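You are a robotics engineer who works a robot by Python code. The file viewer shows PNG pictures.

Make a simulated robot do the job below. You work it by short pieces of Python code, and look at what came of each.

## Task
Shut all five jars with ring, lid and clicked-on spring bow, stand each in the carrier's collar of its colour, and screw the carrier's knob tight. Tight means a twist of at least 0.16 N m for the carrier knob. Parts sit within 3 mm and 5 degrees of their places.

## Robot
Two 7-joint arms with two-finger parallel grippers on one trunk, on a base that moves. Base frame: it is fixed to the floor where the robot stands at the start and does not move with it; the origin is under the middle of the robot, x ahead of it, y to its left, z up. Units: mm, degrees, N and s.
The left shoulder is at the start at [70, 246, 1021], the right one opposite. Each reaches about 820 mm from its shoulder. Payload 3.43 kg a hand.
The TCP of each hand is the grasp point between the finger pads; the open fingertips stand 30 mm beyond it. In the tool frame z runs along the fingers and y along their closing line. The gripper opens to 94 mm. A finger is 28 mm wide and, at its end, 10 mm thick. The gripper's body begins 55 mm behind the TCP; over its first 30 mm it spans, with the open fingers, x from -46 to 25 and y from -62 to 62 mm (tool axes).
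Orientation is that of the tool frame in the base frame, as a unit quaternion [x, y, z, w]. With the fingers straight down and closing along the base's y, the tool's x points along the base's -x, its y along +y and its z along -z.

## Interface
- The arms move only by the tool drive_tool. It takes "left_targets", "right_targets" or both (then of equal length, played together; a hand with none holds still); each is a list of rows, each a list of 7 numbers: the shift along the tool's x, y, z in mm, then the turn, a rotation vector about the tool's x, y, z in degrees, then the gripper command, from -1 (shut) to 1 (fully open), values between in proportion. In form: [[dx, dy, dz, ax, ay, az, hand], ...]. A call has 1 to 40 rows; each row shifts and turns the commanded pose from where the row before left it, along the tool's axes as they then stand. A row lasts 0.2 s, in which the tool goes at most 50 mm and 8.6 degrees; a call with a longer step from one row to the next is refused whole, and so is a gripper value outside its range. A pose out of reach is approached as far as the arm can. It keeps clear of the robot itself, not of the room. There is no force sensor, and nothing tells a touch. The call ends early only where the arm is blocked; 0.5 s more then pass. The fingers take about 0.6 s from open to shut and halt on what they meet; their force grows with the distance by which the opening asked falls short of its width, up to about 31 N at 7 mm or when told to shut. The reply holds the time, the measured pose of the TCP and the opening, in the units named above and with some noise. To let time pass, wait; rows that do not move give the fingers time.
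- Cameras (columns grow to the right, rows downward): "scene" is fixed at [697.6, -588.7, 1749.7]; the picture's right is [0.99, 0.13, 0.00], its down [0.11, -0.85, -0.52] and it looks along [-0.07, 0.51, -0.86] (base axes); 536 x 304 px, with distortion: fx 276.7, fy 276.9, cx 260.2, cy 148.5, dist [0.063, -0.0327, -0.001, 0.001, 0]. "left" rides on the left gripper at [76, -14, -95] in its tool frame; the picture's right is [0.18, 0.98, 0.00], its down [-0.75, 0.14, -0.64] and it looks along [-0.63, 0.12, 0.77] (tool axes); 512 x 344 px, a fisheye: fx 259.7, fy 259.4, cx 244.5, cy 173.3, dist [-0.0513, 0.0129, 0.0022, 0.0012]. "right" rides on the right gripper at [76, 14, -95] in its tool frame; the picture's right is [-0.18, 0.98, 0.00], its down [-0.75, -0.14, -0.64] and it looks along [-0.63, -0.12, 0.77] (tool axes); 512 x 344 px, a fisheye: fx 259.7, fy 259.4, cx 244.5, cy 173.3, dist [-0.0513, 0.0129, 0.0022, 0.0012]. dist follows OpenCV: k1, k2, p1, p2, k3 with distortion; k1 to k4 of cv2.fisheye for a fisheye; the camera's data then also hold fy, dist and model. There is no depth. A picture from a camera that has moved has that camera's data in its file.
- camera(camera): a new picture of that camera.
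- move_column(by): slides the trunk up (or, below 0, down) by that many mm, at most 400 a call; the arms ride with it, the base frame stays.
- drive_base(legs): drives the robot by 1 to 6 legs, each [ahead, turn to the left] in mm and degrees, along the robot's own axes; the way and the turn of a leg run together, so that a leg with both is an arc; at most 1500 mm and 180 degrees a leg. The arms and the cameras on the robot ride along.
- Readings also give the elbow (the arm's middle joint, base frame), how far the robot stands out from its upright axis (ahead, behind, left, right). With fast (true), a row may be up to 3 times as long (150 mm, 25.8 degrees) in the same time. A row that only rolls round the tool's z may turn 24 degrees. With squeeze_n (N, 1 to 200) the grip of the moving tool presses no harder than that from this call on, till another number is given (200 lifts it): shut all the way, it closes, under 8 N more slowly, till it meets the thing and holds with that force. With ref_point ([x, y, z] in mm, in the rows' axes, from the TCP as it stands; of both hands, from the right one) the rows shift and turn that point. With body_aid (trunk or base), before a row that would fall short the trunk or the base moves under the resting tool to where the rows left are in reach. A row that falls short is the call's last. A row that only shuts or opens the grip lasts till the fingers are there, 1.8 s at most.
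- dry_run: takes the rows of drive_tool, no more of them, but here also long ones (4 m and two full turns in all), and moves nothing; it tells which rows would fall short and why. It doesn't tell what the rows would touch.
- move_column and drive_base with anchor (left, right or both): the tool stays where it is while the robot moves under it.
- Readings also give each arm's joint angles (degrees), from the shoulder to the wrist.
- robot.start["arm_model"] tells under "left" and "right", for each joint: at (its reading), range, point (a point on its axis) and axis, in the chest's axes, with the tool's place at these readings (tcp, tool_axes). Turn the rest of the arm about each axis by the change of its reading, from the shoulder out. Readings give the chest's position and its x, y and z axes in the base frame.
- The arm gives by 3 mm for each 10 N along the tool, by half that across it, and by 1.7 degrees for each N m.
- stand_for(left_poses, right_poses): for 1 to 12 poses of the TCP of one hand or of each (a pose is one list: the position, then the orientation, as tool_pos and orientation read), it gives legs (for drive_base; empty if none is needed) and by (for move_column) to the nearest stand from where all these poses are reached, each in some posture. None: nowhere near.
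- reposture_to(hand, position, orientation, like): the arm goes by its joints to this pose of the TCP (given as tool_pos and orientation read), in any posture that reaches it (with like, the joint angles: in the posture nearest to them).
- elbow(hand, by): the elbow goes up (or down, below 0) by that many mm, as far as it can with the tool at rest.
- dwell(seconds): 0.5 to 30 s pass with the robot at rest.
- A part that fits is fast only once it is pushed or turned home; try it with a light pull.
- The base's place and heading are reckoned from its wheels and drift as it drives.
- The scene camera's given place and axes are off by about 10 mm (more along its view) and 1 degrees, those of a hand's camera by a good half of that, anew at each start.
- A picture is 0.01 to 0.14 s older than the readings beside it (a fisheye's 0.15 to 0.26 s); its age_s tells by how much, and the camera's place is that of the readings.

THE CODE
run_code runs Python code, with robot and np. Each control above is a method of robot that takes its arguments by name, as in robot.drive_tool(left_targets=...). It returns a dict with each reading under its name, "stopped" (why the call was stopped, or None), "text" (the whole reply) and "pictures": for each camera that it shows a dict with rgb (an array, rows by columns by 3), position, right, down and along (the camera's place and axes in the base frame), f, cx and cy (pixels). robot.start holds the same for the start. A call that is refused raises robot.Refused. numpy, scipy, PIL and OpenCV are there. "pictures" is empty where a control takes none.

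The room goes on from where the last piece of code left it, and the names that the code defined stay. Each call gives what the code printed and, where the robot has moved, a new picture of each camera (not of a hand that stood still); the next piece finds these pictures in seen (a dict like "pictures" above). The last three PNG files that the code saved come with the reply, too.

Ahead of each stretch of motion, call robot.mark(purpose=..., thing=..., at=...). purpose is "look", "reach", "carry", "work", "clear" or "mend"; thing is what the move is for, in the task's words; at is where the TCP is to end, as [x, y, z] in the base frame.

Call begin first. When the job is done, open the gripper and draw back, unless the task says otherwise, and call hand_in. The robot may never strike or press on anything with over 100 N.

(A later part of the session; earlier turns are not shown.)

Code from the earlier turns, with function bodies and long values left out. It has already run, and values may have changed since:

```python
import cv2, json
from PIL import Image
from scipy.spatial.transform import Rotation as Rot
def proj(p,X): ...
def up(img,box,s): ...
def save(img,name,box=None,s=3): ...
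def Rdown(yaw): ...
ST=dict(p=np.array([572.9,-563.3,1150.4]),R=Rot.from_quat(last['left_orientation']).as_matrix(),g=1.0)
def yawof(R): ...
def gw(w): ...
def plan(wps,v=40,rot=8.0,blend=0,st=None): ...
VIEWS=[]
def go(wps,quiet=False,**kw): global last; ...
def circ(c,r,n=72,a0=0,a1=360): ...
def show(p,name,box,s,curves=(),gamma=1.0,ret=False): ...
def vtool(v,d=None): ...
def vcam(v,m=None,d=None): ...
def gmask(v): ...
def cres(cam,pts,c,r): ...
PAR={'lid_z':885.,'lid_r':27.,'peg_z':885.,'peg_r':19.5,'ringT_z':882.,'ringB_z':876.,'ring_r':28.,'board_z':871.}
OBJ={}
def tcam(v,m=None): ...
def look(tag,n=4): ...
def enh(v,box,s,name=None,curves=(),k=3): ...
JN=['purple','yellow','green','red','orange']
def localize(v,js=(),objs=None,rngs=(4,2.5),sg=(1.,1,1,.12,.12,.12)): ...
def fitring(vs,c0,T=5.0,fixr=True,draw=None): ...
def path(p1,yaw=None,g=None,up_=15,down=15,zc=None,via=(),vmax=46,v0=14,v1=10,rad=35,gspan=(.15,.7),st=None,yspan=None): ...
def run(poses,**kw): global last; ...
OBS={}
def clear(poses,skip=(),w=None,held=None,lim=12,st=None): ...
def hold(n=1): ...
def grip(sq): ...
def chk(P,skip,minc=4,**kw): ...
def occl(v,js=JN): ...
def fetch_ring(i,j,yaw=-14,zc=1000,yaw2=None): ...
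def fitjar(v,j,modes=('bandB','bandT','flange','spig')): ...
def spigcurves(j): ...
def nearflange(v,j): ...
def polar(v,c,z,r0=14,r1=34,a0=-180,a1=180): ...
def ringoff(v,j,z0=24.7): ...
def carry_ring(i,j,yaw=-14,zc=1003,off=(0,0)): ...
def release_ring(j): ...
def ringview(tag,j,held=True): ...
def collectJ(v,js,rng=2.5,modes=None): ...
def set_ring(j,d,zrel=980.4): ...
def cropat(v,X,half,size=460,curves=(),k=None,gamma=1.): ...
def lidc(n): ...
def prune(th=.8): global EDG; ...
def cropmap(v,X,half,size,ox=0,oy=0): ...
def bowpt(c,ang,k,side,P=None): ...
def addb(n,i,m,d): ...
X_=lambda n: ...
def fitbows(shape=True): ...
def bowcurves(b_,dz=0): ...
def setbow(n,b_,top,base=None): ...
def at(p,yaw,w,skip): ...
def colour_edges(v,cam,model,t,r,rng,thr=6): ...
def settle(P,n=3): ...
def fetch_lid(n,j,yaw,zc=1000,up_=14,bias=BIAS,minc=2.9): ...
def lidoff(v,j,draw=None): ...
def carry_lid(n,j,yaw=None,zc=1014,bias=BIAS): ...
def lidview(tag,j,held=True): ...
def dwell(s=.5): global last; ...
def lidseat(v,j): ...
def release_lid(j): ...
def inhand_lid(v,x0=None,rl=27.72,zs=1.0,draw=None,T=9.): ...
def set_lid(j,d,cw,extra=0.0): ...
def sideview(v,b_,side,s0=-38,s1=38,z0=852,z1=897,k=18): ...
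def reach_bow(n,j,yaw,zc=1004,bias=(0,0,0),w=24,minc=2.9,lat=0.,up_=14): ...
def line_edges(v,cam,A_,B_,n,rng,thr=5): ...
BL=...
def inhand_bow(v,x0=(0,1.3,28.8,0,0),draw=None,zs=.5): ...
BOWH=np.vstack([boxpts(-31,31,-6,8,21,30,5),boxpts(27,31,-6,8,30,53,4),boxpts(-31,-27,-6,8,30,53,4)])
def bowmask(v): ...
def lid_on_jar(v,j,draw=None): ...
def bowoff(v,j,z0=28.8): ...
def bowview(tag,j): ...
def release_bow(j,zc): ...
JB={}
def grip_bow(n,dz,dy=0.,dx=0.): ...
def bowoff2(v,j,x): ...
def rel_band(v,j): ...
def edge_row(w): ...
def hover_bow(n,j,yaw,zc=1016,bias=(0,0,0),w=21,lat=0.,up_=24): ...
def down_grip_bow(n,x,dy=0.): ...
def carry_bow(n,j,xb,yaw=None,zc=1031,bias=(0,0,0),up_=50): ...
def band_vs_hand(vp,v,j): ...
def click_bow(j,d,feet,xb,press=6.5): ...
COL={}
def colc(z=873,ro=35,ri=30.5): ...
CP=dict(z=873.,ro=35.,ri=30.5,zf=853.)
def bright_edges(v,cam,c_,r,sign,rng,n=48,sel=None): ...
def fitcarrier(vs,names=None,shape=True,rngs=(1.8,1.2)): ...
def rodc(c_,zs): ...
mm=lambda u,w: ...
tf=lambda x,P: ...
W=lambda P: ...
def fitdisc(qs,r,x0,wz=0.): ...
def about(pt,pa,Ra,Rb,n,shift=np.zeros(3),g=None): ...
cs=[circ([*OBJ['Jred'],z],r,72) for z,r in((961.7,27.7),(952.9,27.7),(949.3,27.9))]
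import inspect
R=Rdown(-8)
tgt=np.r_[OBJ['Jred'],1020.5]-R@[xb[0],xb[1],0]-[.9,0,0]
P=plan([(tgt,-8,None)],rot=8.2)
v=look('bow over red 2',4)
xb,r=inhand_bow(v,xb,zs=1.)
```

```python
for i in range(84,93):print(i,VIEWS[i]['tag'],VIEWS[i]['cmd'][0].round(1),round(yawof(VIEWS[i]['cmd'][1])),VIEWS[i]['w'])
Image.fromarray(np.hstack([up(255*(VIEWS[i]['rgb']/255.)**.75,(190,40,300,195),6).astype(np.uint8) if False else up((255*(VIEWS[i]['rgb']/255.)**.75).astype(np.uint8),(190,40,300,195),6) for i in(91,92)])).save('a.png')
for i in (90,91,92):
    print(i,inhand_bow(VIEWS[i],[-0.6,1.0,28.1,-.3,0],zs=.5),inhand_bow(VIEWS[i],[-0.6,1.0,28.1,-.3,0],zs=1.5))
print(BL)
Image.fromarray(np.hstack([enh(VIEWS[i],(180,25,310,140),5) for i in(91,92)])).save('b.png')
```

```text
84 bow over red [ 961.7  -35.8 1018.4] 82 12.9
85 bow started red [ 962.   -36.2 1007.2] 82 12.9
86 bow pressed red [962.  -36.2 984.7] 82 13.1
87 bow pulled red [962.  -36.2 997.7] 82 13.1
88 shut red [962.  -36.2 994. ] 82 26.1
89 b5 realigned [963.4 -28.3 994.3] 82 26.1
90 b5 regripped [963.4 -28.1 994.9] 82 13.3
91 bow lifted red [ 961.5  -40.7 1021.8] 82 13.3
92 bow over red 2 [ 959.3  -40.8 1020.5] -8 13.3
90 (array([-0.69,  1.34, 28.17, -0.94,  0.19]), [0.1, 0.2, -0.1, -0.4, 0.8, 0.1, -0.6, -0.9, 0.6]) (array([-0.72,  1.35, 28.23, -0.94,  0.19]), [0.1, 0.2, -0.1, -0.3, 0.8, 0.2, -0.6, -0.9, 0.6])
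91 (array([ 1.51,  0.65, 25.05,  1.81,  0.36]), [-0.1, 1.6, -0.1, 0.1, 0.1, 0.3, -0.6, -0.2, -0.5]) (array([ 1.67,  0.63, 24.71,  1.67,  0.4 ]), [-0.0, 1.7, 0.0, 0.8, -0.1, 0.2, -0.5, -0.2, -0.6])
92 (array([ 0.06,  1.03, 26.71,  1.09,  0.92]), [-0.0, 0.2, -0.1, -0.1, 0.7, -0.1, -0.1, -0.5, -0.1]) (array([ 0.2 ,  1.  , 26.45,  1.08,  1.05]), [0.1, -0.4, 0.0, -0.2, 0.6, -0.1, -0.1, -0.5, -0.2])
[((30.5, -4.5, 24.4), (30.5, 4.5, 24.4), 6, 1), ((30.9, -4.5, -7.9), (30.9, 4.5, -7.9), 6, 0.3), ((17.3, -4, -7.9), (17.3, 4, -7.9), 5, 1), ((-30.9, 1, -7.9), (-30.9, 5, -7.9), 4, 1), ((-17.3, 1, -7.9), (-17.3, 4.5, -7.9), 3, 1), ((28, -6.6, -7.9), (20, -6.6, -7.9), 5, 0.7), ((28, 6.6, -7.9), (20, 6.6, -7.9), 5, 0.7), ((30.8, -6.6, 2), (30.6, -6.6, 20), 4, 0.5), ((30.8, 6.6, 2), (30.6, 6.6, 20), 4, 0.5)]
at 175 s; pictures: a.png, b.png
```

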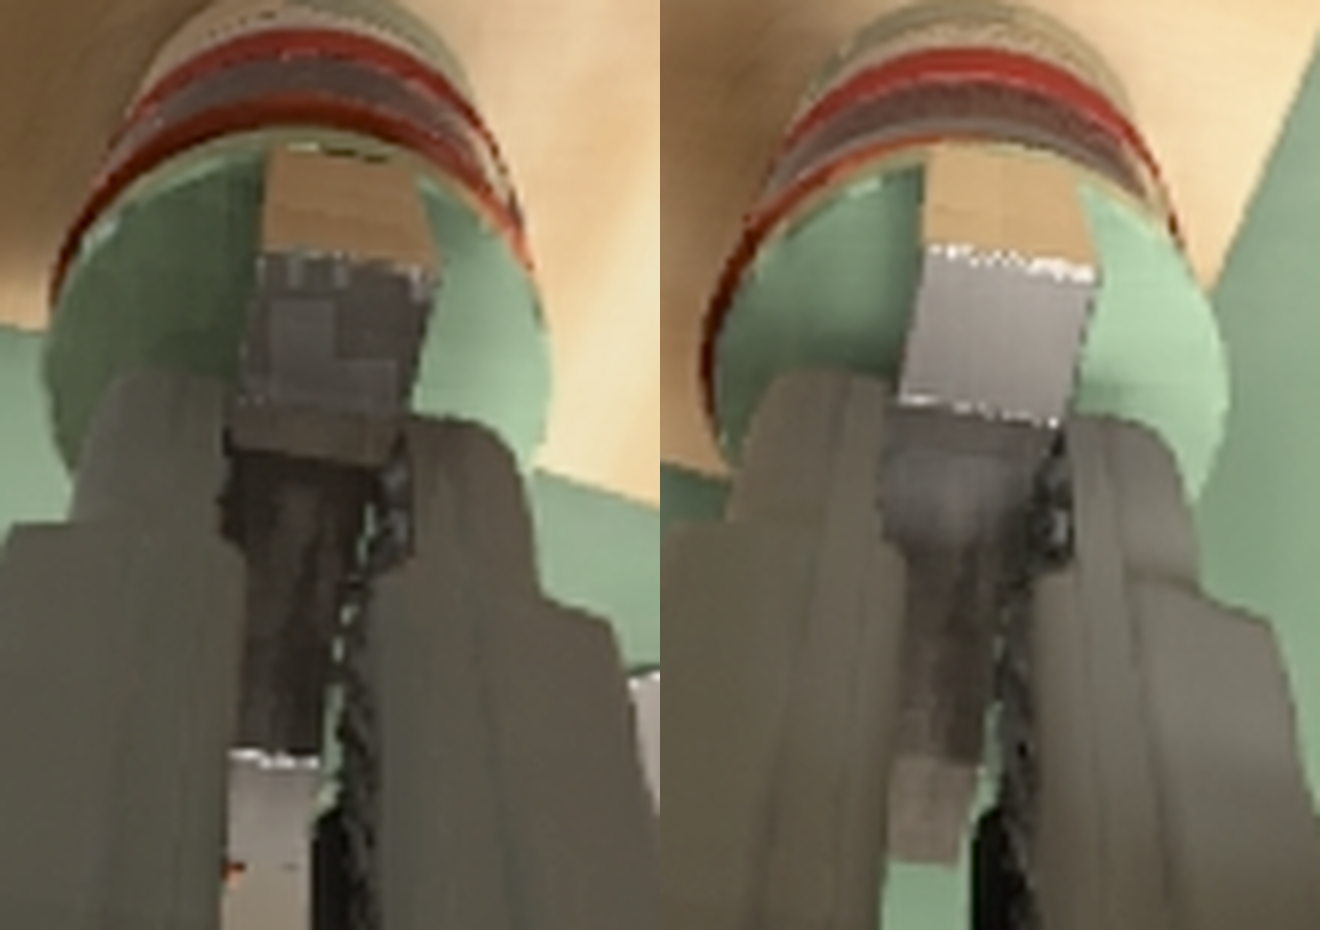

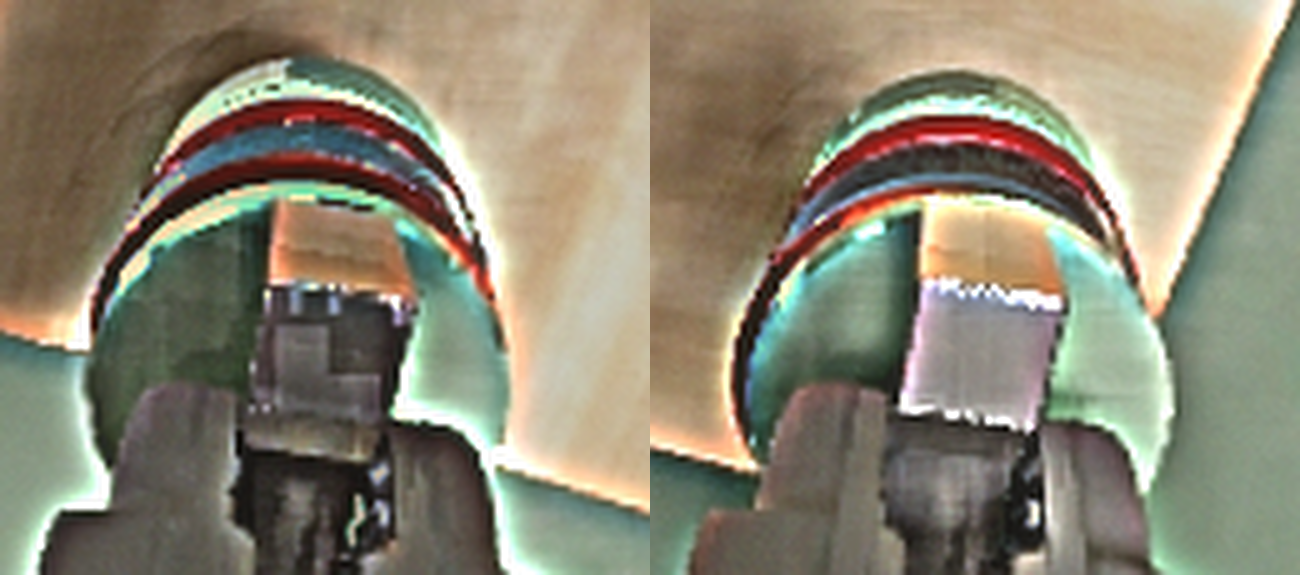

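```python
c0=OBJ['Jred'].copy();ims=[]
for i in(91,92):
    v=VIEWS[i];cam=vcam(v);fitjar(v,'red',('bandB',));cj=OBJ['Jred'].copy()
    rc=cj+[.2,-1.85];lc=cj+[-.27,1.1]
    cv=[circ(np.r_[rc,949.3],28.15),circ(np.r_[rc,953.3],28.15),circ(np.r_[lc,961.6],27.72),circ(np.r_[lc,953.3],27.72)]
    ims.append(show(cam,None,(185,35,295,135),8,cv,gamma=.7,ret=True))
Image.fromarray(ims[0]).save('a.png');Image.fromarray(ims[1]).save('b.png')
Image.fromarray(np.hstack([up((255*(VIEWS[i]['rgb']/255.)**.75).astype(np.uint8),(215,50,280,195),7) for i in(90,91,92)])).save('c.png')
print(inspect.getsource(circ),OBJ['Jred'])
```

```text
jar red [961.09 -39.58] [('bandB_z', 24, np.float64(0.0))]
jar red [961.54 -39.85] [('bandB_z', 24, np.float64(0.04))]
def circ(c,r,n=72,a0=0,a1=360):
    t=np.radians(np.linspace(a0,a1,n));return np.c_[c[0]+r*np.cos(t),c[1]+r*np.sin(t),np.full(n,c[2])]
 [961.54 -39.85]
at 175 s; pictures: a.png, b.png, c.png
```

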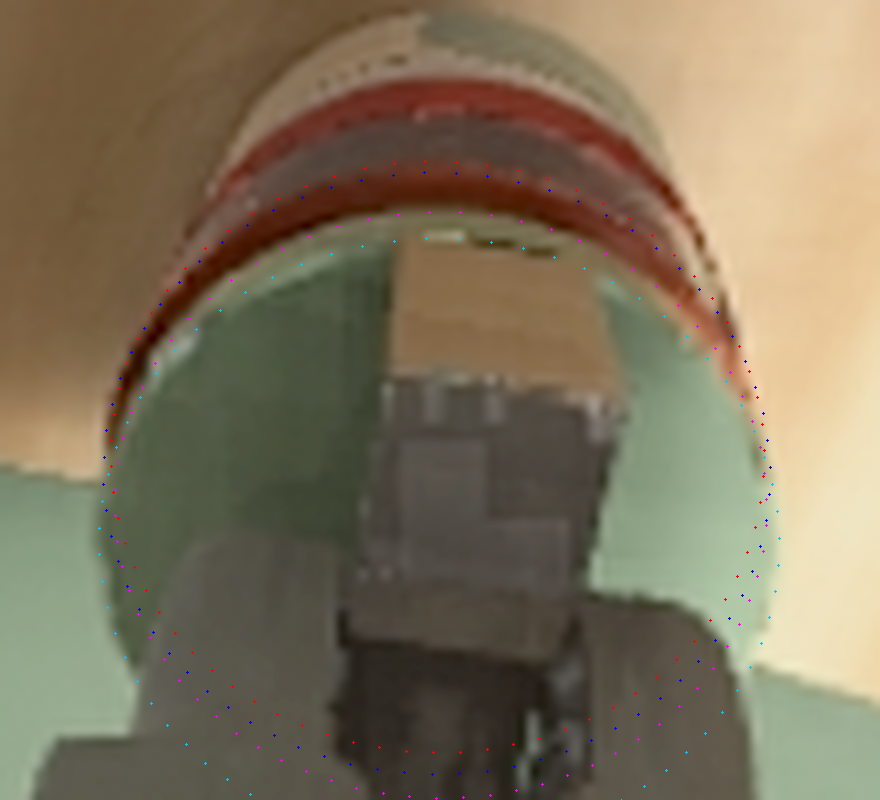

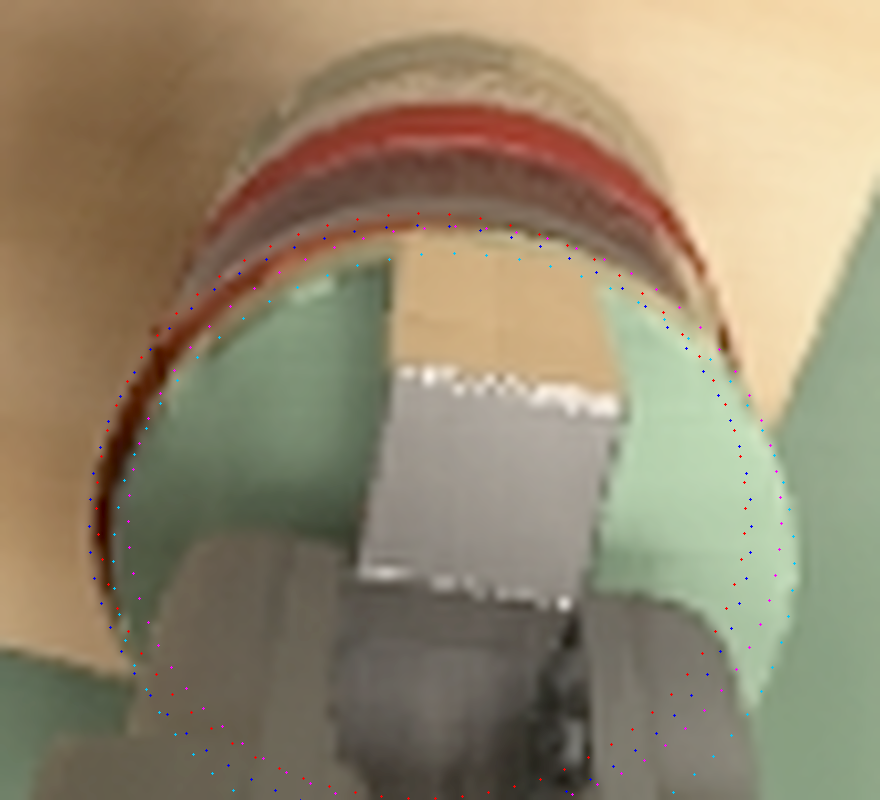

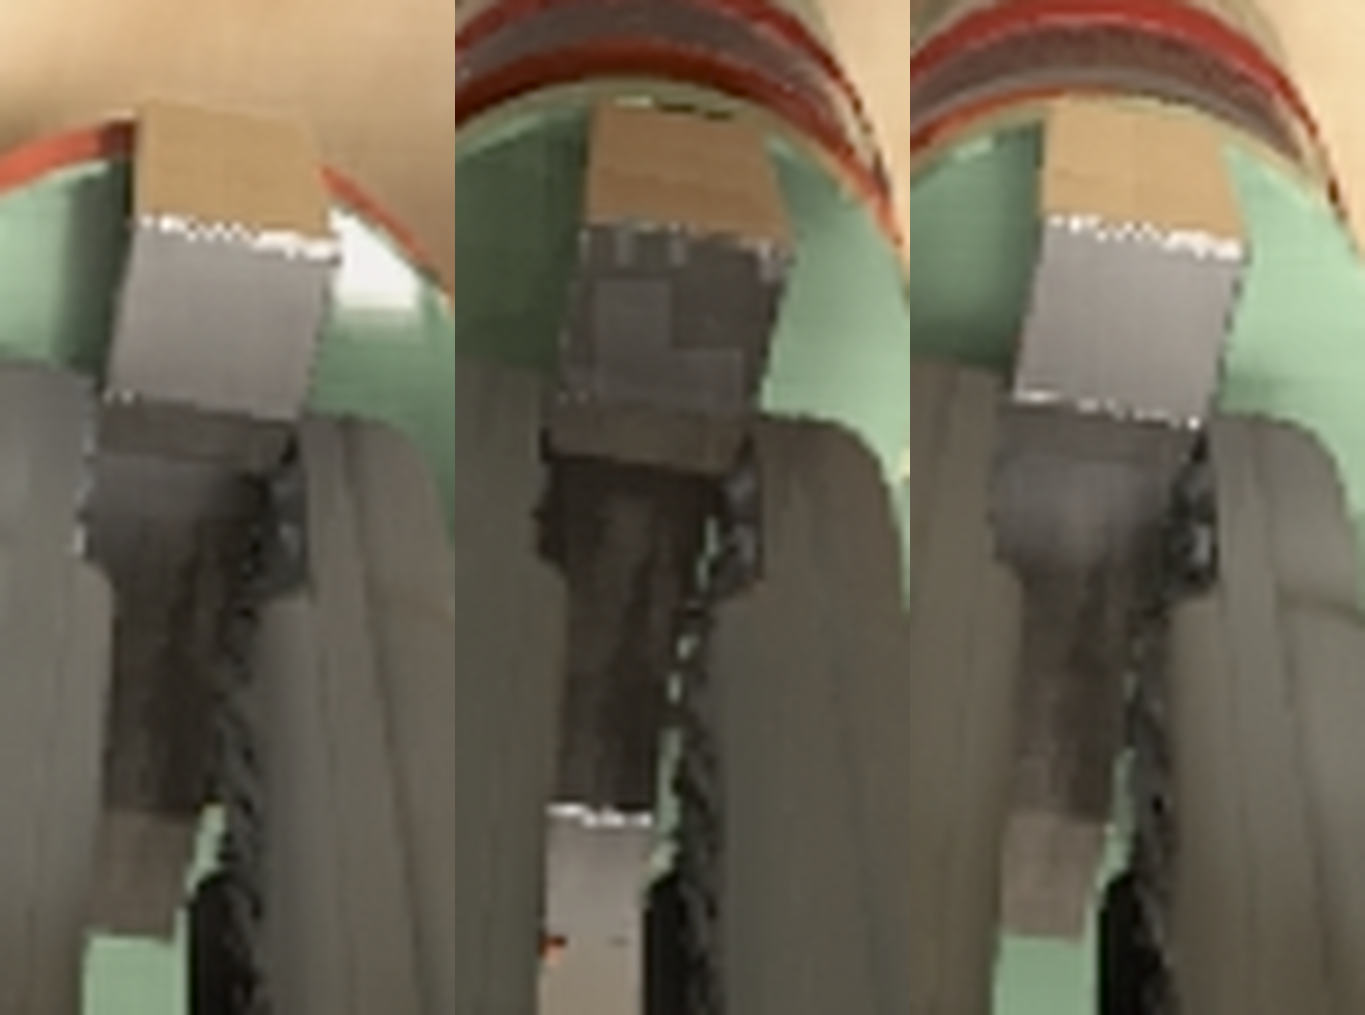

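```python
xb=np.array([-0.7,1.34,28.2,-0.94,0.19]);v=VIEWS[92];tp,Rt=vtool(v)
feet=tp+Rt@(xb[:3]+Rot.from_euler('yx',xb[3:5],degrees=True).as_matrix()@[0,0,24.4]);d=OBJ['Jred']+[0,-.2]-feet[:2];print(feet,d)
zb=ST['p'][2]-(feet[2]+24.4-965.1)+.5
q=np.r_[ST['p'][:2]+d,zb+15.5]
robot.mark(purpose="carry",thing="spring bow onto the red jar",at=q.tolist())
go([(q+[0,0,7.5],None,None),(q,None,None,3.8),(q,None,None),(q,None,None),(q,None,None)])
v=bowview('bow started red 2','red');tp,Rt=vtool(v);print('lag',tp[2]-xb[2]-981.1,inhand_bow(v,xb))
feet=tp+Rt@(xb[:3]+Rot.from_euler('yx',xb[3:5],degrees=True).as_matrix()@[0,0,24.4]);print(feet,feet[:2]-OBJ['Jred'])
show(vcam(v),'a.png',(170,20,320,195),6,gamma=.75)
```

```text
[961.06 -40.8  969.74] [0.48 0.75]
t 175.9 cmd [ 959.75  -40.07 1007.46] err [-0.05 -1.13  1.24] rot [-0.01 -0.11  0.09] w 13.3 q [135  33 -60  74  48 -71  -4] cz 1192.4
view 93 bow started red 2 cam-cmd [0.53 0.18 1.36] [ 0.06 -0.16  0.28] fk-cmd [ 0.47 -1.21  3.41]
loc bow started red 2 tool [ 960.05  -41.53 1009.02] tool-cmd [ 0.3  -1.47  1.56] n 33 med 0.15
jar red [960.97 -40.17] [('bandB_z', 23, np.float64(-0.0))]
jar moved [-0.57 -0.32]
bow in hand [-0.94  1.24 28.26 -0.07  0.67] [0.1, -0.8, 0.0, -0.2, 0.2, 0.2, -0.6, -0.8, 0.3] dip top z 980.76
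lag -0.2839684621022798 (array([-0.92,  1.23, 28.21, -0.07,  0.67]), [0.1, -0.7, 0.0, -0.2, 0.2, 0.2, -0.6, -0.8, 0.3])
[961.44 -40.43 956.42] [ 0.47 -0.26]
at 176 s; pictures: scene, left, a.png
```

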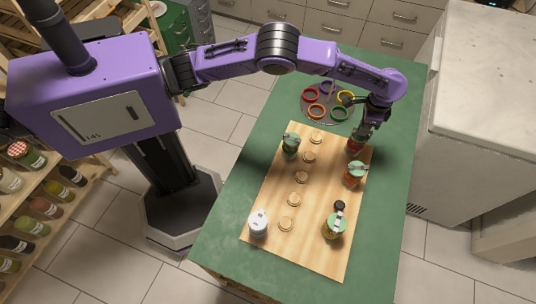

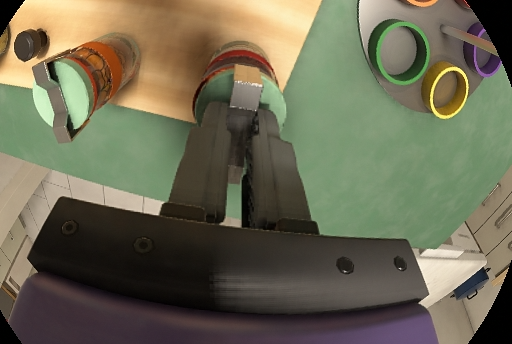

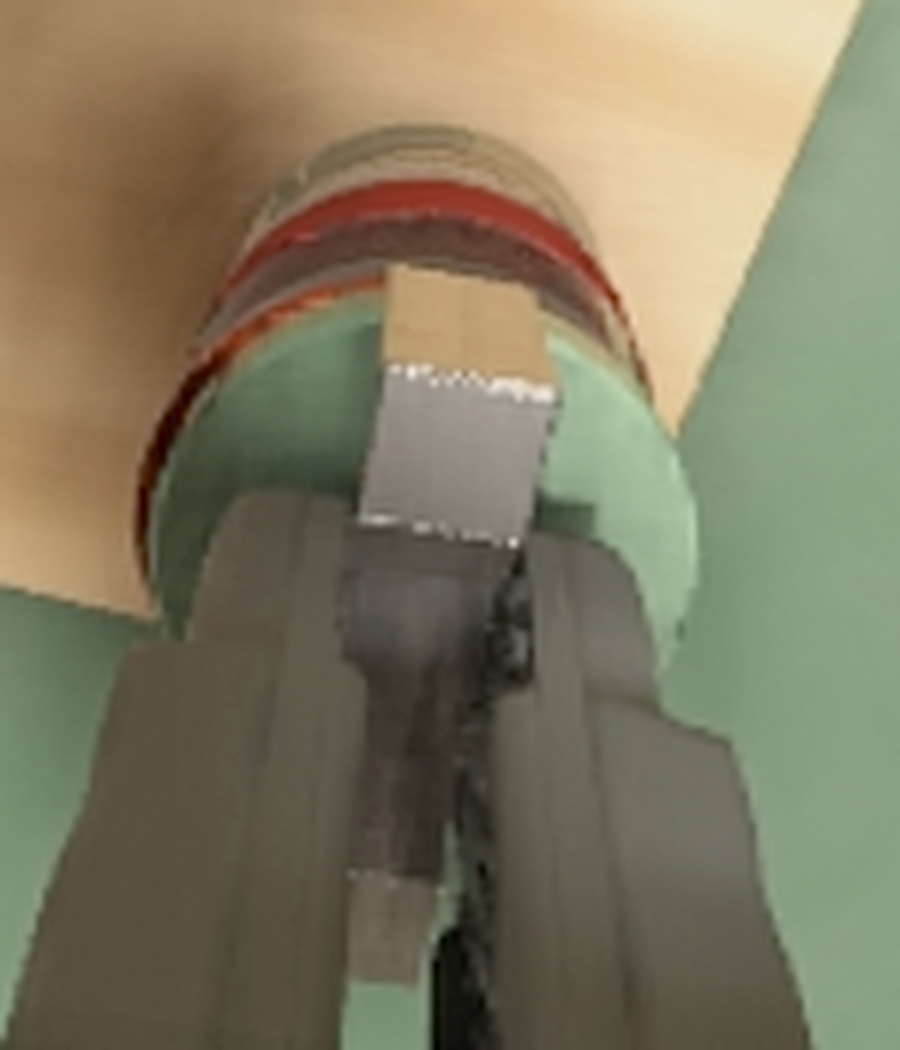

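```python
zb=ST['p'][2]-(tp[2]-xb[2]-965.1)+.5
robot.mark(purpose="work",thing="press the spring bow home on the red jar",at=[*ST['p'][:2],zb])
q=np.r_[ST['p'][:2],zb+8.5];go([(q,None,None,3.6),(q,None,None),(q,None,None),(q,None,None)])
v=bowview('bow past ring red 2','red');tp,Rt=vtool(v);print('lag',tp[2]-xb[2]-(965.1+9),inhand_bow(v,xb))
show(vcam(v),'a.png',(170,20,320,195),6,gamma=.75)
```

```text
t 177.0 cmd [ 959.75  -40.07 1000.74] err [ 1.35 -1.03  2.26] rot [-0.01 -0.11  0.09] w 13.3 q [134  33 -59  74  48 -70  -5] cz 1192.4
view 94 bow past ring red 2 cam-cmd [ 0.56 -1.63  3.81] [ 0.   -0.11  0.18] fk-cmd [ 0.33 -0.58  3.34]
loc bow past ring red 2 tool [ 960.26  -41.33 1003.31] tool-cmd [ 0.51 -1.26  2.57] n 35 med 0.24
jar red [961.15 -40.04] [('bandB_z', 24, np.float64(0.05))]
jar moved [0.17 0.13]
bow in hand [-0.96  1.22 28.3  -0.09  0.77] [0.1, -0.8, 0.0, -0.2, 0.2, 0.1, -0.5, -1.1, 0.4] dip top z 975.01
lag 1.011484829835922 (array([-0.93,  1.21, 28.24, -0.09,  0.79]), [0.1, -0.7, 0.0, -0.2, 0.2, 0.1, -0.5, -1.0, 0.4])
at 177 s; pictures: scene, left, a.png
```

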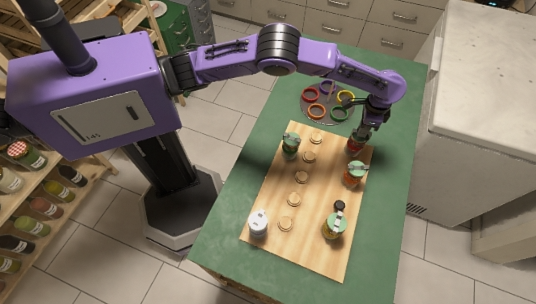

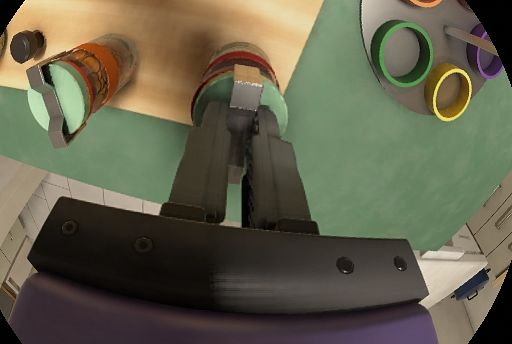

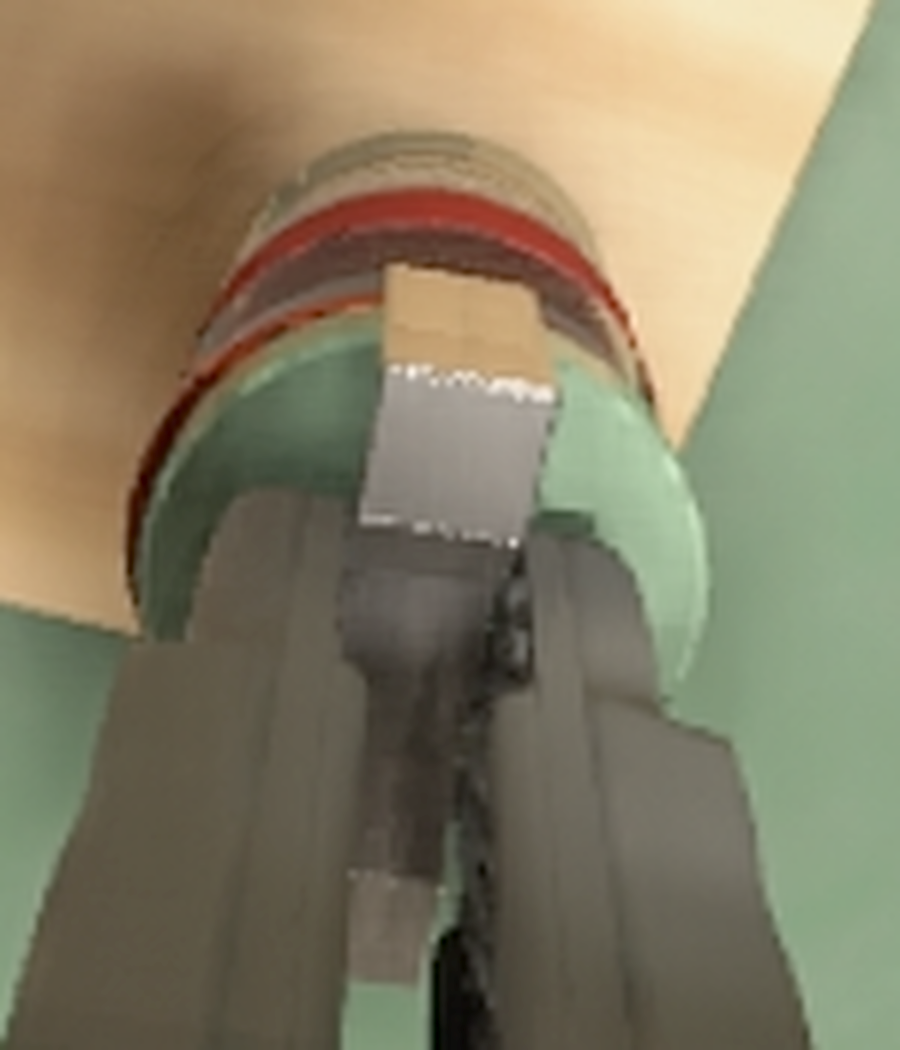

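```python
j='red';q=np.r_[ST['p'][:2],zb-6.5];go([(q+[0,0,9],None,None,6),(q,None,None,3),(q,None,None),(q,None,None),(q,None,None)])
vp=bowview('bow pressed red 2',j);zp=vtool(vp)[0][2];jo=OBJ['J'+j].copy();x2=inhand_bow(vp,xb)[0]
show(vcam(vp),'a.png',(170,20,320,195),5,gamma=.75)
if abs(x2[3]-xb[3])<3 and zp-x2[2]<966.2:
    robot.mark(purpose="work",thing="light pull on the red jar's spring bow",at=[q[0],q[1],zb+6.5])
    q=np.r_[q[:2],zb+6.5];go([(q,None,None,4.5),(q,None,None),(q,None,None),(q,None,None)])
    v=bowview('bow pulled red 2',j);OBJ['J'+j]=jo;rise=vtool(v)[0][2]-zp;print('hand rose by',rise.round(2),'lid edge row pressed/pulled',edge_row(vp).round(2),edge_row(v).round(2));s_,f_=band_vs_hand(vp,v,j)
    Image.fromarray(np.hstack([up(w['rgb'],(170,20,320,195),5) for w in(vp,v)])).save('b.png')
else:print('not home')
```

```text
t 178.5 cmd [959.75 -40.07 985.74] err [ 0.15 -1.13  8.26] rot [0.24 0.1  0.09] w 13.3 q [133  34 -58  74  48 -69  -5] cz 1191.9
view 95 bow pressed red 2 cam-cmd [ 0.13 -0.97  8.12] [ 0.31 -0.03  0.07] fk-cmd [-0.36 -1.15  7.87]
loc bow pressed red 2 tool [959.33 -41.12 993.48] tool-cmd [-0.43 -1.05  7.74] n 35 med 0.29
jar red [960.91 -39.75] [('bandB_z', 22, np.float64(-0.05))]
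jar moved [-0.24  0.29]
bow in hand [-0.98  1.16 28.44  0.06  0.49] [0.0, -0.8, 0.1, -0.2, 0.3, -0.1, -0.2, -1.0, 0.5] dip top z 965.04
t 179.9 cmd [959.75 -40.07 998.74] err [ 1.35 -1.83  0.16] rot [0.   0.   0.09] w 13.3 q [133  33 -60  74  50 -70  -6] cz 1190.1
view 96 bow pulled red 2 cam-cmd [ 1.41 -0.53 -1.01] [ 0.08 -0.02  0.09] fk-cmd [ 0.85 -0.07 -1.16]
loc bow pulled red 2 tool [960.17 -42.2  998.3 ] tool-cmd [ 0.42 -2.13 -0.44] n 34 med 0.21
jar red [963.27 -41.52] [('bandB_z', 23, np.float64(-0.01))]
jar moved [ 2.37 -1.77]
bow in hand [-1.02  1.17 28.46  0.22  0.3 ] [0.0, -0.9, 0.1, -0.1, 0.1, -0.1, -0.2, -1.0, 0.5] dip top z 969.84
hand rose by 4.82 lid edge row pressed/pulled 79.05 78.97
band shift seen 0.39 px, if the jar had stayed -2.02 px
at 180 s; pictures: scene, left, a.png, b.png
```

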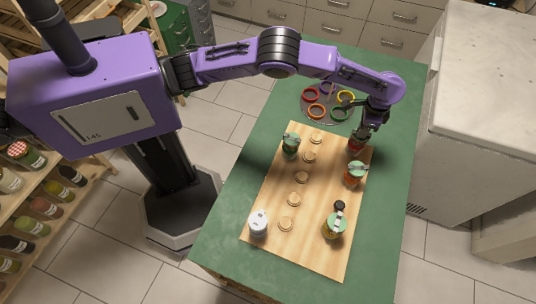

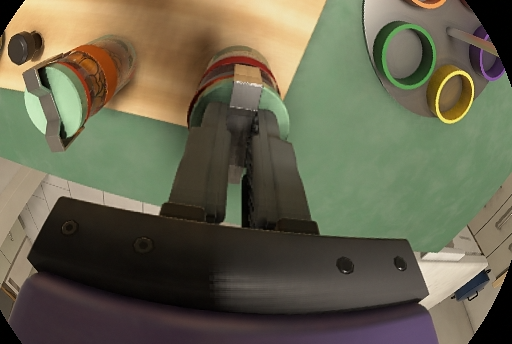

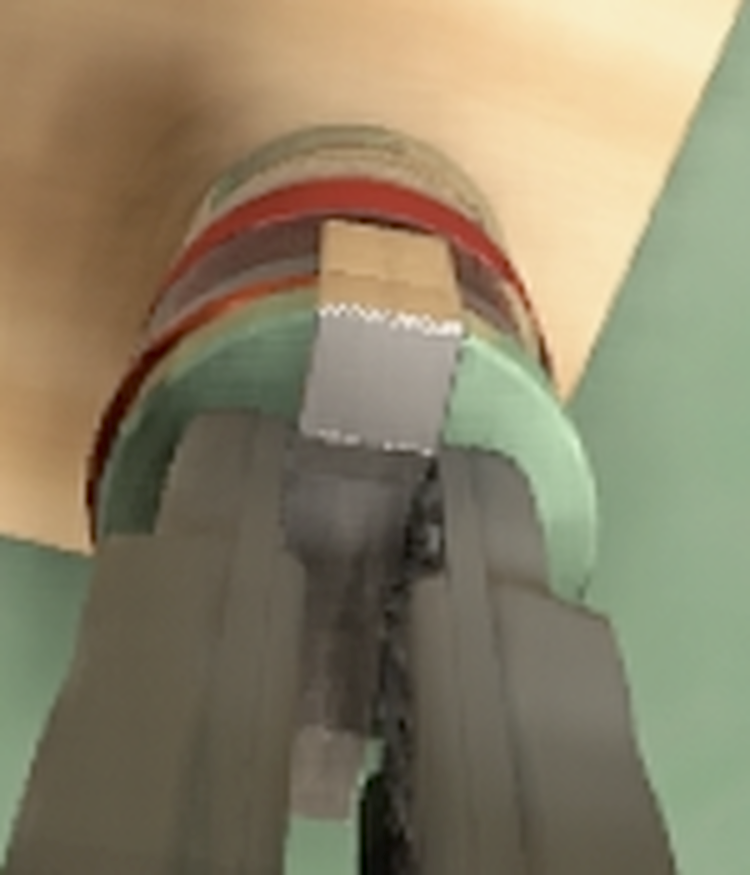

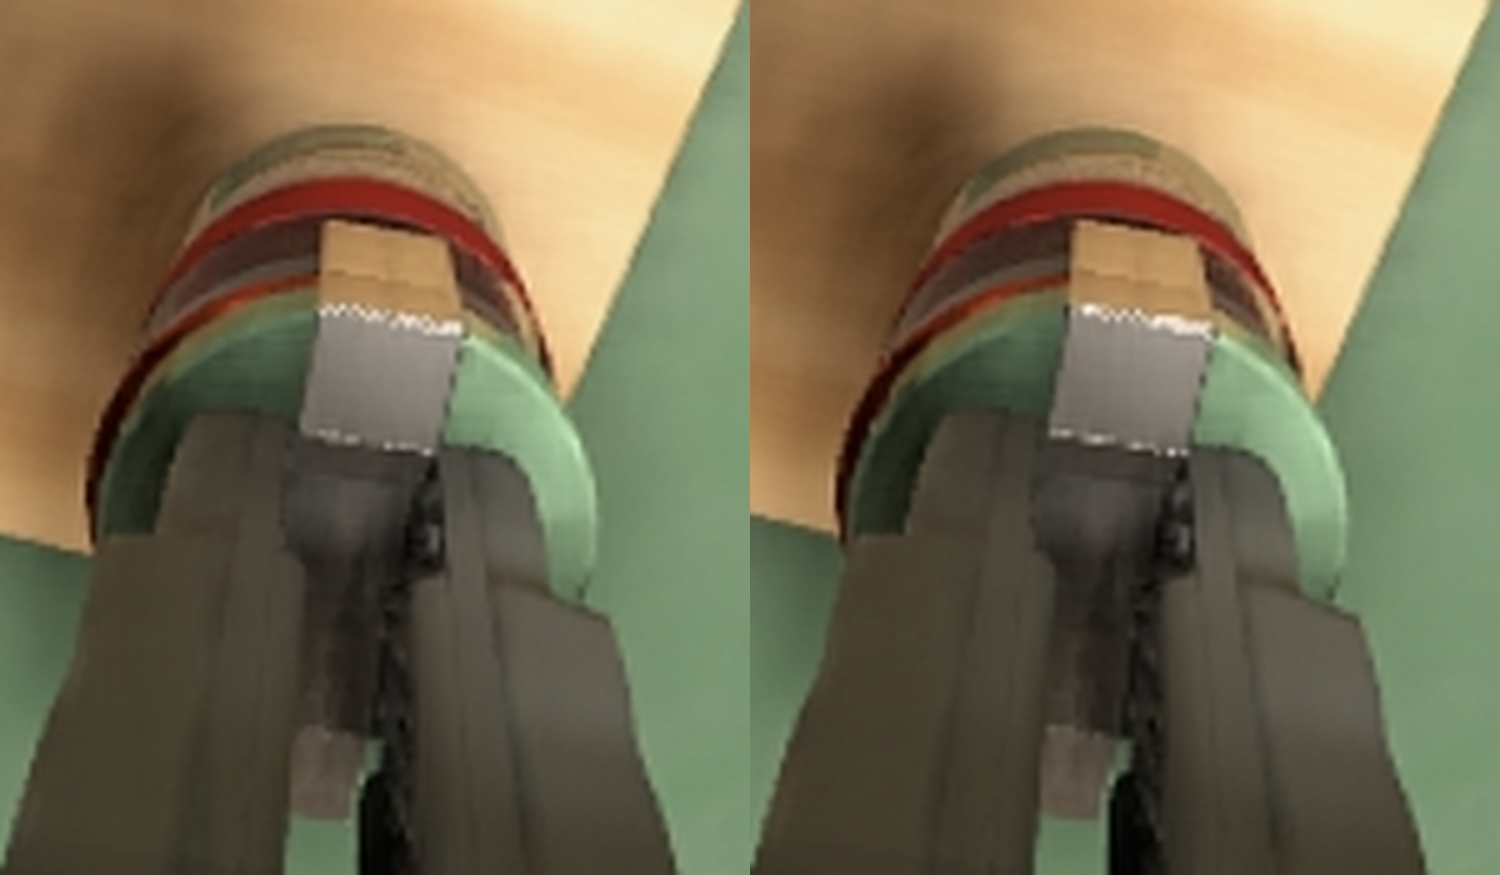

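```python
j='red';zc=ST['p'][2]-rise-.8
JB['red']=np.r_[OBJ['Jred'],-8.];setbow('Bred',JB['red'],973);OBS['red']=(*OBJ['Jred'],28.2,962.5)
q=np.r_[ST['p'][:2],zc];g=np.r_[q[:2]+[1.1,0.1],942.3]
s=dict(p=q,R=ST['R'],g=gw(72));P=plan([(g,None,gw(72),17)],st=s) if 'st' in inspect.signature(plan).parameters else None
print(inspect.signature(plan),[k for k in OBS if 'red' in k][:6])
print(clear(P,[],st=s,lim=20))
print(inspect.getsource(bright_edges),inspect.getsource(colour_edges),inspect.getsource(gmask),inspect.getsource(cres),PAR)
```

```text
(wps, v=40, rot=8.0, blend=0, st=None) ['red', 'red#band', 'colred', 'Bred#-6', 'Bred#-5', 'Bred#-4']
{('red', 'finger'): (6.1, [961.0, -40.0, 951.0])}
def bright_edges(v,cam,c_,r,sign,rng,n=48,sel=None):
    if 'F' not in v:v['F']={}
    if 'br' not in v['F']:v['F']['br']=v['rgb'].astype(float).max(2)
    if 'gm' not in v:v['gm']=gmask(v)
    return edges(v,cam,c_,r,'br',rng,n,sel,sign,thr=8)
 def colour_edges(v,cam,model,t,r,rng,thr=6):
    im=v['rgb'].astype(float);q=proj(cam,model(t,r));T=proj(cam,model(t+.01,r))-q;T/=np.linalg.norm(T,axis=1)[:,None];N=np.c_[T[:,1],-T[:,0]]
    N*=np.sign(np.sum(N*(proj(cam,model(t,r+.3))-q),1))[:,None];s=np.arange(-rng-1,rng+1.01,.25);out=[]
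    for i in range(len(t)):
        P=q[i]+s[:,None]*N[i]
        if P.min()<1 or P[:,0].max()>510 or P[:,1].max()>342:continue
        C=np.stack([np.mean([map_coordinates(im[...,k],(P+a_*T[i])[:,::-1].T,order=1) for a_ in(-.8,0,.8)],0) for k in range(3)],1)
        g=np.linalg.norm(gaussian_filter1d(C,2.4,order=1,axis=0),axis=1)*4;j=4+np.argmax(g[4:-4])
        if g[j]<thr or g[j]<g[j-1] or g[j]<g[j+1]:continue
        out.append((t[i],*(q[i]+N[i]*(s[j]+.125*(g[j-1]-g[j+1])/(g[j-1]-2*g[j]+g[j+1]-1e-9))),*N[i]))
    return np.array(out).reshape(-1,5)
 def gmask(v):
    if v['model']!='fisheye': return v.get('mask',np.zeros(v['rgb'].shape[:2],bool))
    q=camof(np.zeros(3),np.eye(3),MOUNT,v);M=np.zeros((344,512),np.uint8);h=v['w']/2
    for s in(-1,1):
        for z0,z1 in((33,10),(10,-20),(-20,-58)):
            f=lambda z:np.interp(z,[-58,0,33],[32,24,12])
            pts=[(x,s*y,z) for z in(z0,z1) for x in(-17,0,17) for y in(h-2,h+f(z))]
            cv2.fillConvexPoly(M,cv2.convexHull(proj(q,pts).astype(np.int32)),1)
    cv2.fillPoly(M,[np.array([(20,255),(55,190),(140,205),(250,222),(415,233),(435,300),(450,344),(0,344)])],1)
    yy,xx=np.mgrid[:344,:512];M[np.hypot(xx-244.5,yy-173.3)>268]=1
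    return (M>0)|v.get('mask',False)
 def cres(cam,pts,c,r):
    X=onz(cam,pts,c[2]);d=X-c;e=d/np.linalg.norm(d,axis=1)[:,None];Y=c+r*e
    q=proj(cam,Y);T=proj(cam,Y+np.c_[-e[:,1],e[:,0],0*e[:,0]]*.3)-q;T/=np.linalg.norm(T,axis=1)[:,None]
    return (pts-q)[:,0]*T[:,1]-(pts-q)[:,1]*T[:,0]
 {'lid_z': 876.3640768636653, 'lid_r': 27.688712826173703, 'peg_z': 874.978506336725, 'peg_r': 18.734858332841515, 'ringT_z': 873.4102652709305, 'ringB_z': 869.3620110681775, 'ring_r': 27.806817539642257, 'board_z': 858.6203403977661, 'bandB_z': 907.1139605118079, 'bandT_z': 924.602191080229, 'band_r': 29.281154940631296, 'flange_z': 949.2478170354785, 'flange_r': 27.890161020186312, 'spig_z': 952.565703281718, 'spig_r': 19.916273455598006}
at 180 s; pictures: none, as the robot has not moved
```

```python
robot.mark(purpose="clear",thing="spring bow on the red jar",at=q.tolist())
go([(q,None,None,2.8),(q,None,None),(q,None,gw(72))])
robot.mark(purpose="reach",thing="red jar",at=g.tolist())
run(settle(plan([(g+[0,0,12],None,None,20),(g,None,None,7)]),1))
grip(200)
run(settle([(ST['p'].copy(),ST['R'].copy(),-1.)],1))
v=look('red jar gripped',4)
def jarmask(v,x=0,y=1.2,zb=85):
    cam=tcam(v);M=np.zeros((344,512),np.uint8);P=np.vstack([circ([x,y,zb],30),circ([x,y,zb-104],32),np.array([(a,b,zb-115) for a in(-32,32) for b in(-7,9)])])
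    cv2.fillConvexPoly(M,cv2.convexHull(proj(cam,P).round().astype(np.int32)),1);v['mask']=M>0;v.pop('gm',None)
jarmask(v);occl(v);tp,Rt=localize(v,[k for k in JN if k!='red'],rngs=(5,3,2))
v['mask']=False;v.pop('gm');fitjar(v,'red',('bandB',));xj=Rt.T@(np.r_[OBJ['Jred'],858.6]-tp);print(xj)
show(vcam(v),'a.png',(140,10,340,200),5,[circ(np.r_[OBJ['Jred'],858.6],28.5),circ(np.r_[OBJ['Jred'],907.1],29.3),circ(np.r_[OBJ['Jred'],924.6],29.3)],gamma=.75)
```

```text
t 181.3 cmd [959.75 -40.07 993.12] err [ 1.25 -1.03  2.48] rot [ 0.11 -0.01  0.09] w 72.3 q [133  33 -59  74  50 -69  -6] cz 1191.5
t 182.7 cmd [960.85 -39.97 942.3 ] yaw -8.0 err [ 1.15 -1.03  1.6 ] [ 0.11 -0.01  0.09] w 72.3 q [127  37 -54  73  49 -64  -8] chest [176.2, -101.0, 1191.5] fk [ 0.77 -1.13  2.1 ]
t 183.6 cmd [960.85 -39.97 942.3 ] yaw -8.0 err [-0.75 -1.43  1.4 ] [ 0.23 -0.02  0.09] w 57.1 q [127  37 -54  73  49 -63  -8] chest [175.8, -101.2, 1191.5] fk [ 0.02 -1.45  2.05]
t 184.1 cmd [960.85 -39.97 942.3 ] yaw -8.0 err [-0.75 -1.43  1.4 ] [ 0.23 -0.02  0.09] w 57.1 q [127  37 -54  73  49 -64  -8] chest [175.8, -101.2, 1191.5] fk [-0.27 -1.45  2.05]
view 97 red jar gripped cam-cmd [-0.49 -1.72  2.8 ] [ 0.2  -0.14  0.1 ] fk-cmd [-0.27 -1.45  2.05]
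loc red jar gripped tool [960.56 -41.52 944.11] tool-cmd [-0.29 -1.55  1.81] n 36 med 0.18
jar red [962.86 -40.43] [('bandB_z', 24, np.float64(0.01))]
[-2.04  1.05 85.51]
at 184 s; pictures: scene, left, a.png
```

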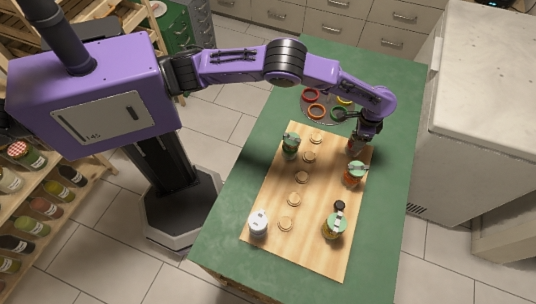

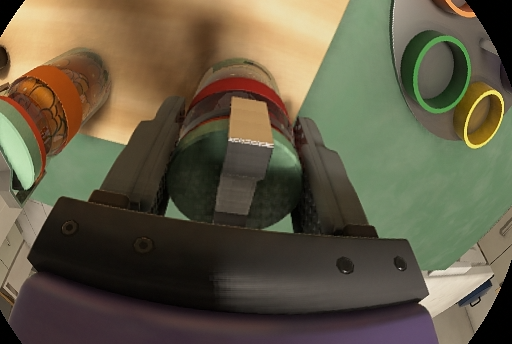

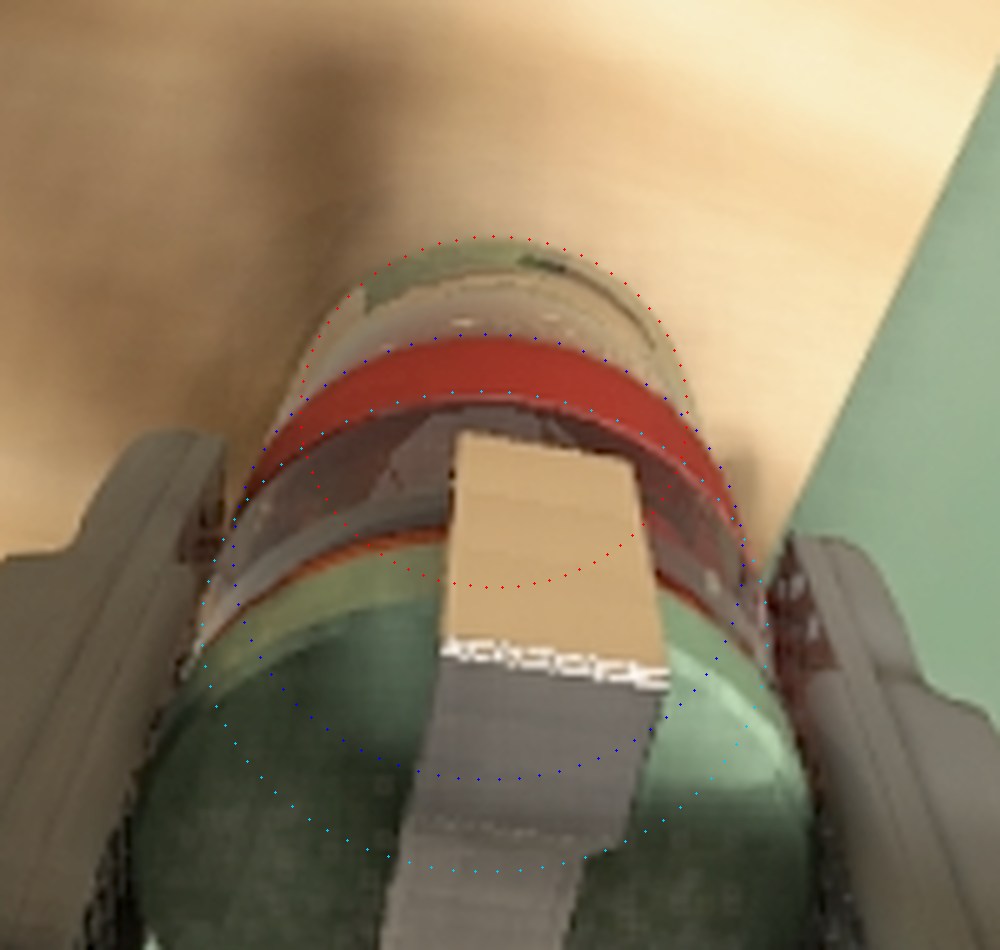

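```python
def dropobs(j):
    for k in [k for k in OBS if k==j or k==j+'#band' or k.startswith('B'+j+'#')]:del OBS[k]
def jarpts(xj):return np.vstack([circ([xj[0],xj[1],xj[2]-h],29.3,24) for h in(0,12,25,50,75,100)]+[np.array([(xj[0]+a,xj[1]+b,xj[2]-h) for a in(-31,31) for b in(-6.5,6.5) for h in(82,100,114)])])
print(OBS['red#band'])
dropobs('red');MOVED=['red'];XJ={'red':xj.copy()}
R=Rdown(-18);tgt=np.r_[COL['red'],875.9+7]-R@xj-[0,-1,1.]
P=path(tgt,-18,None,up_=20,down=10,zc=985,via=[(815,85,985)],vmax=42,rad=60,v0=10,v1=8);chk(P,[],w=57,held=jarpts(xj),minc=4)
robot.mark(purpose="carry",thing="red jar to the red collar",at=[*tgt[:2],941.])
run(settle(P,3))
v=look('red jar over collar',4);jarmask(v,*xj);tp,Rt=vtool(v);b_=tp+Rt@xj;print(b_,b_[:2]-COL['red'])
show(vcam(v),'a.png',(140,10,340,200),5,[circ(b_,28.5),circ(np.r_[COL['red'],CP['z']],CP['ri']),circ(np.r_[COL['red'],CP['z']],CP['ro'])],gamma=.75)
show(vcam(v),'b.png',(0,0,512,344),2,[np.vstack([circ(np.r_[COL[n],CP['z']],CP['ro']) for n in COL])],gamma=.75)
```

```text
(np.float64(961.0927891714956), np.float64(-39.58499764709729), 29.5, 925)
rows 11 clear {('colred', 'held'): (5.9, [796.0, 206.0, 967.0])} every row is in reach
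t 187.2 cmd [796.35 206.08 967.41] yaw -18.0 err [0.05 0.02 4.39] [ 0.11 -0.02  0.05] w 57.1 q [152  42 -94 100  57 -56 -66] chest [176.5, -100.7, 1191.9] fk [-0.06  0.68  2.96]
view 98 red jar over collar cam-cmd [ 0.27 -0.35  3.77] [ 0.19 -0.08  0.13] fk-cmd [-0.06  0.68  2.96]
[798.85 206.51 885.98] [0.23 1.06]
at 187 s; pictures: scene, left, a.png, b.png
```

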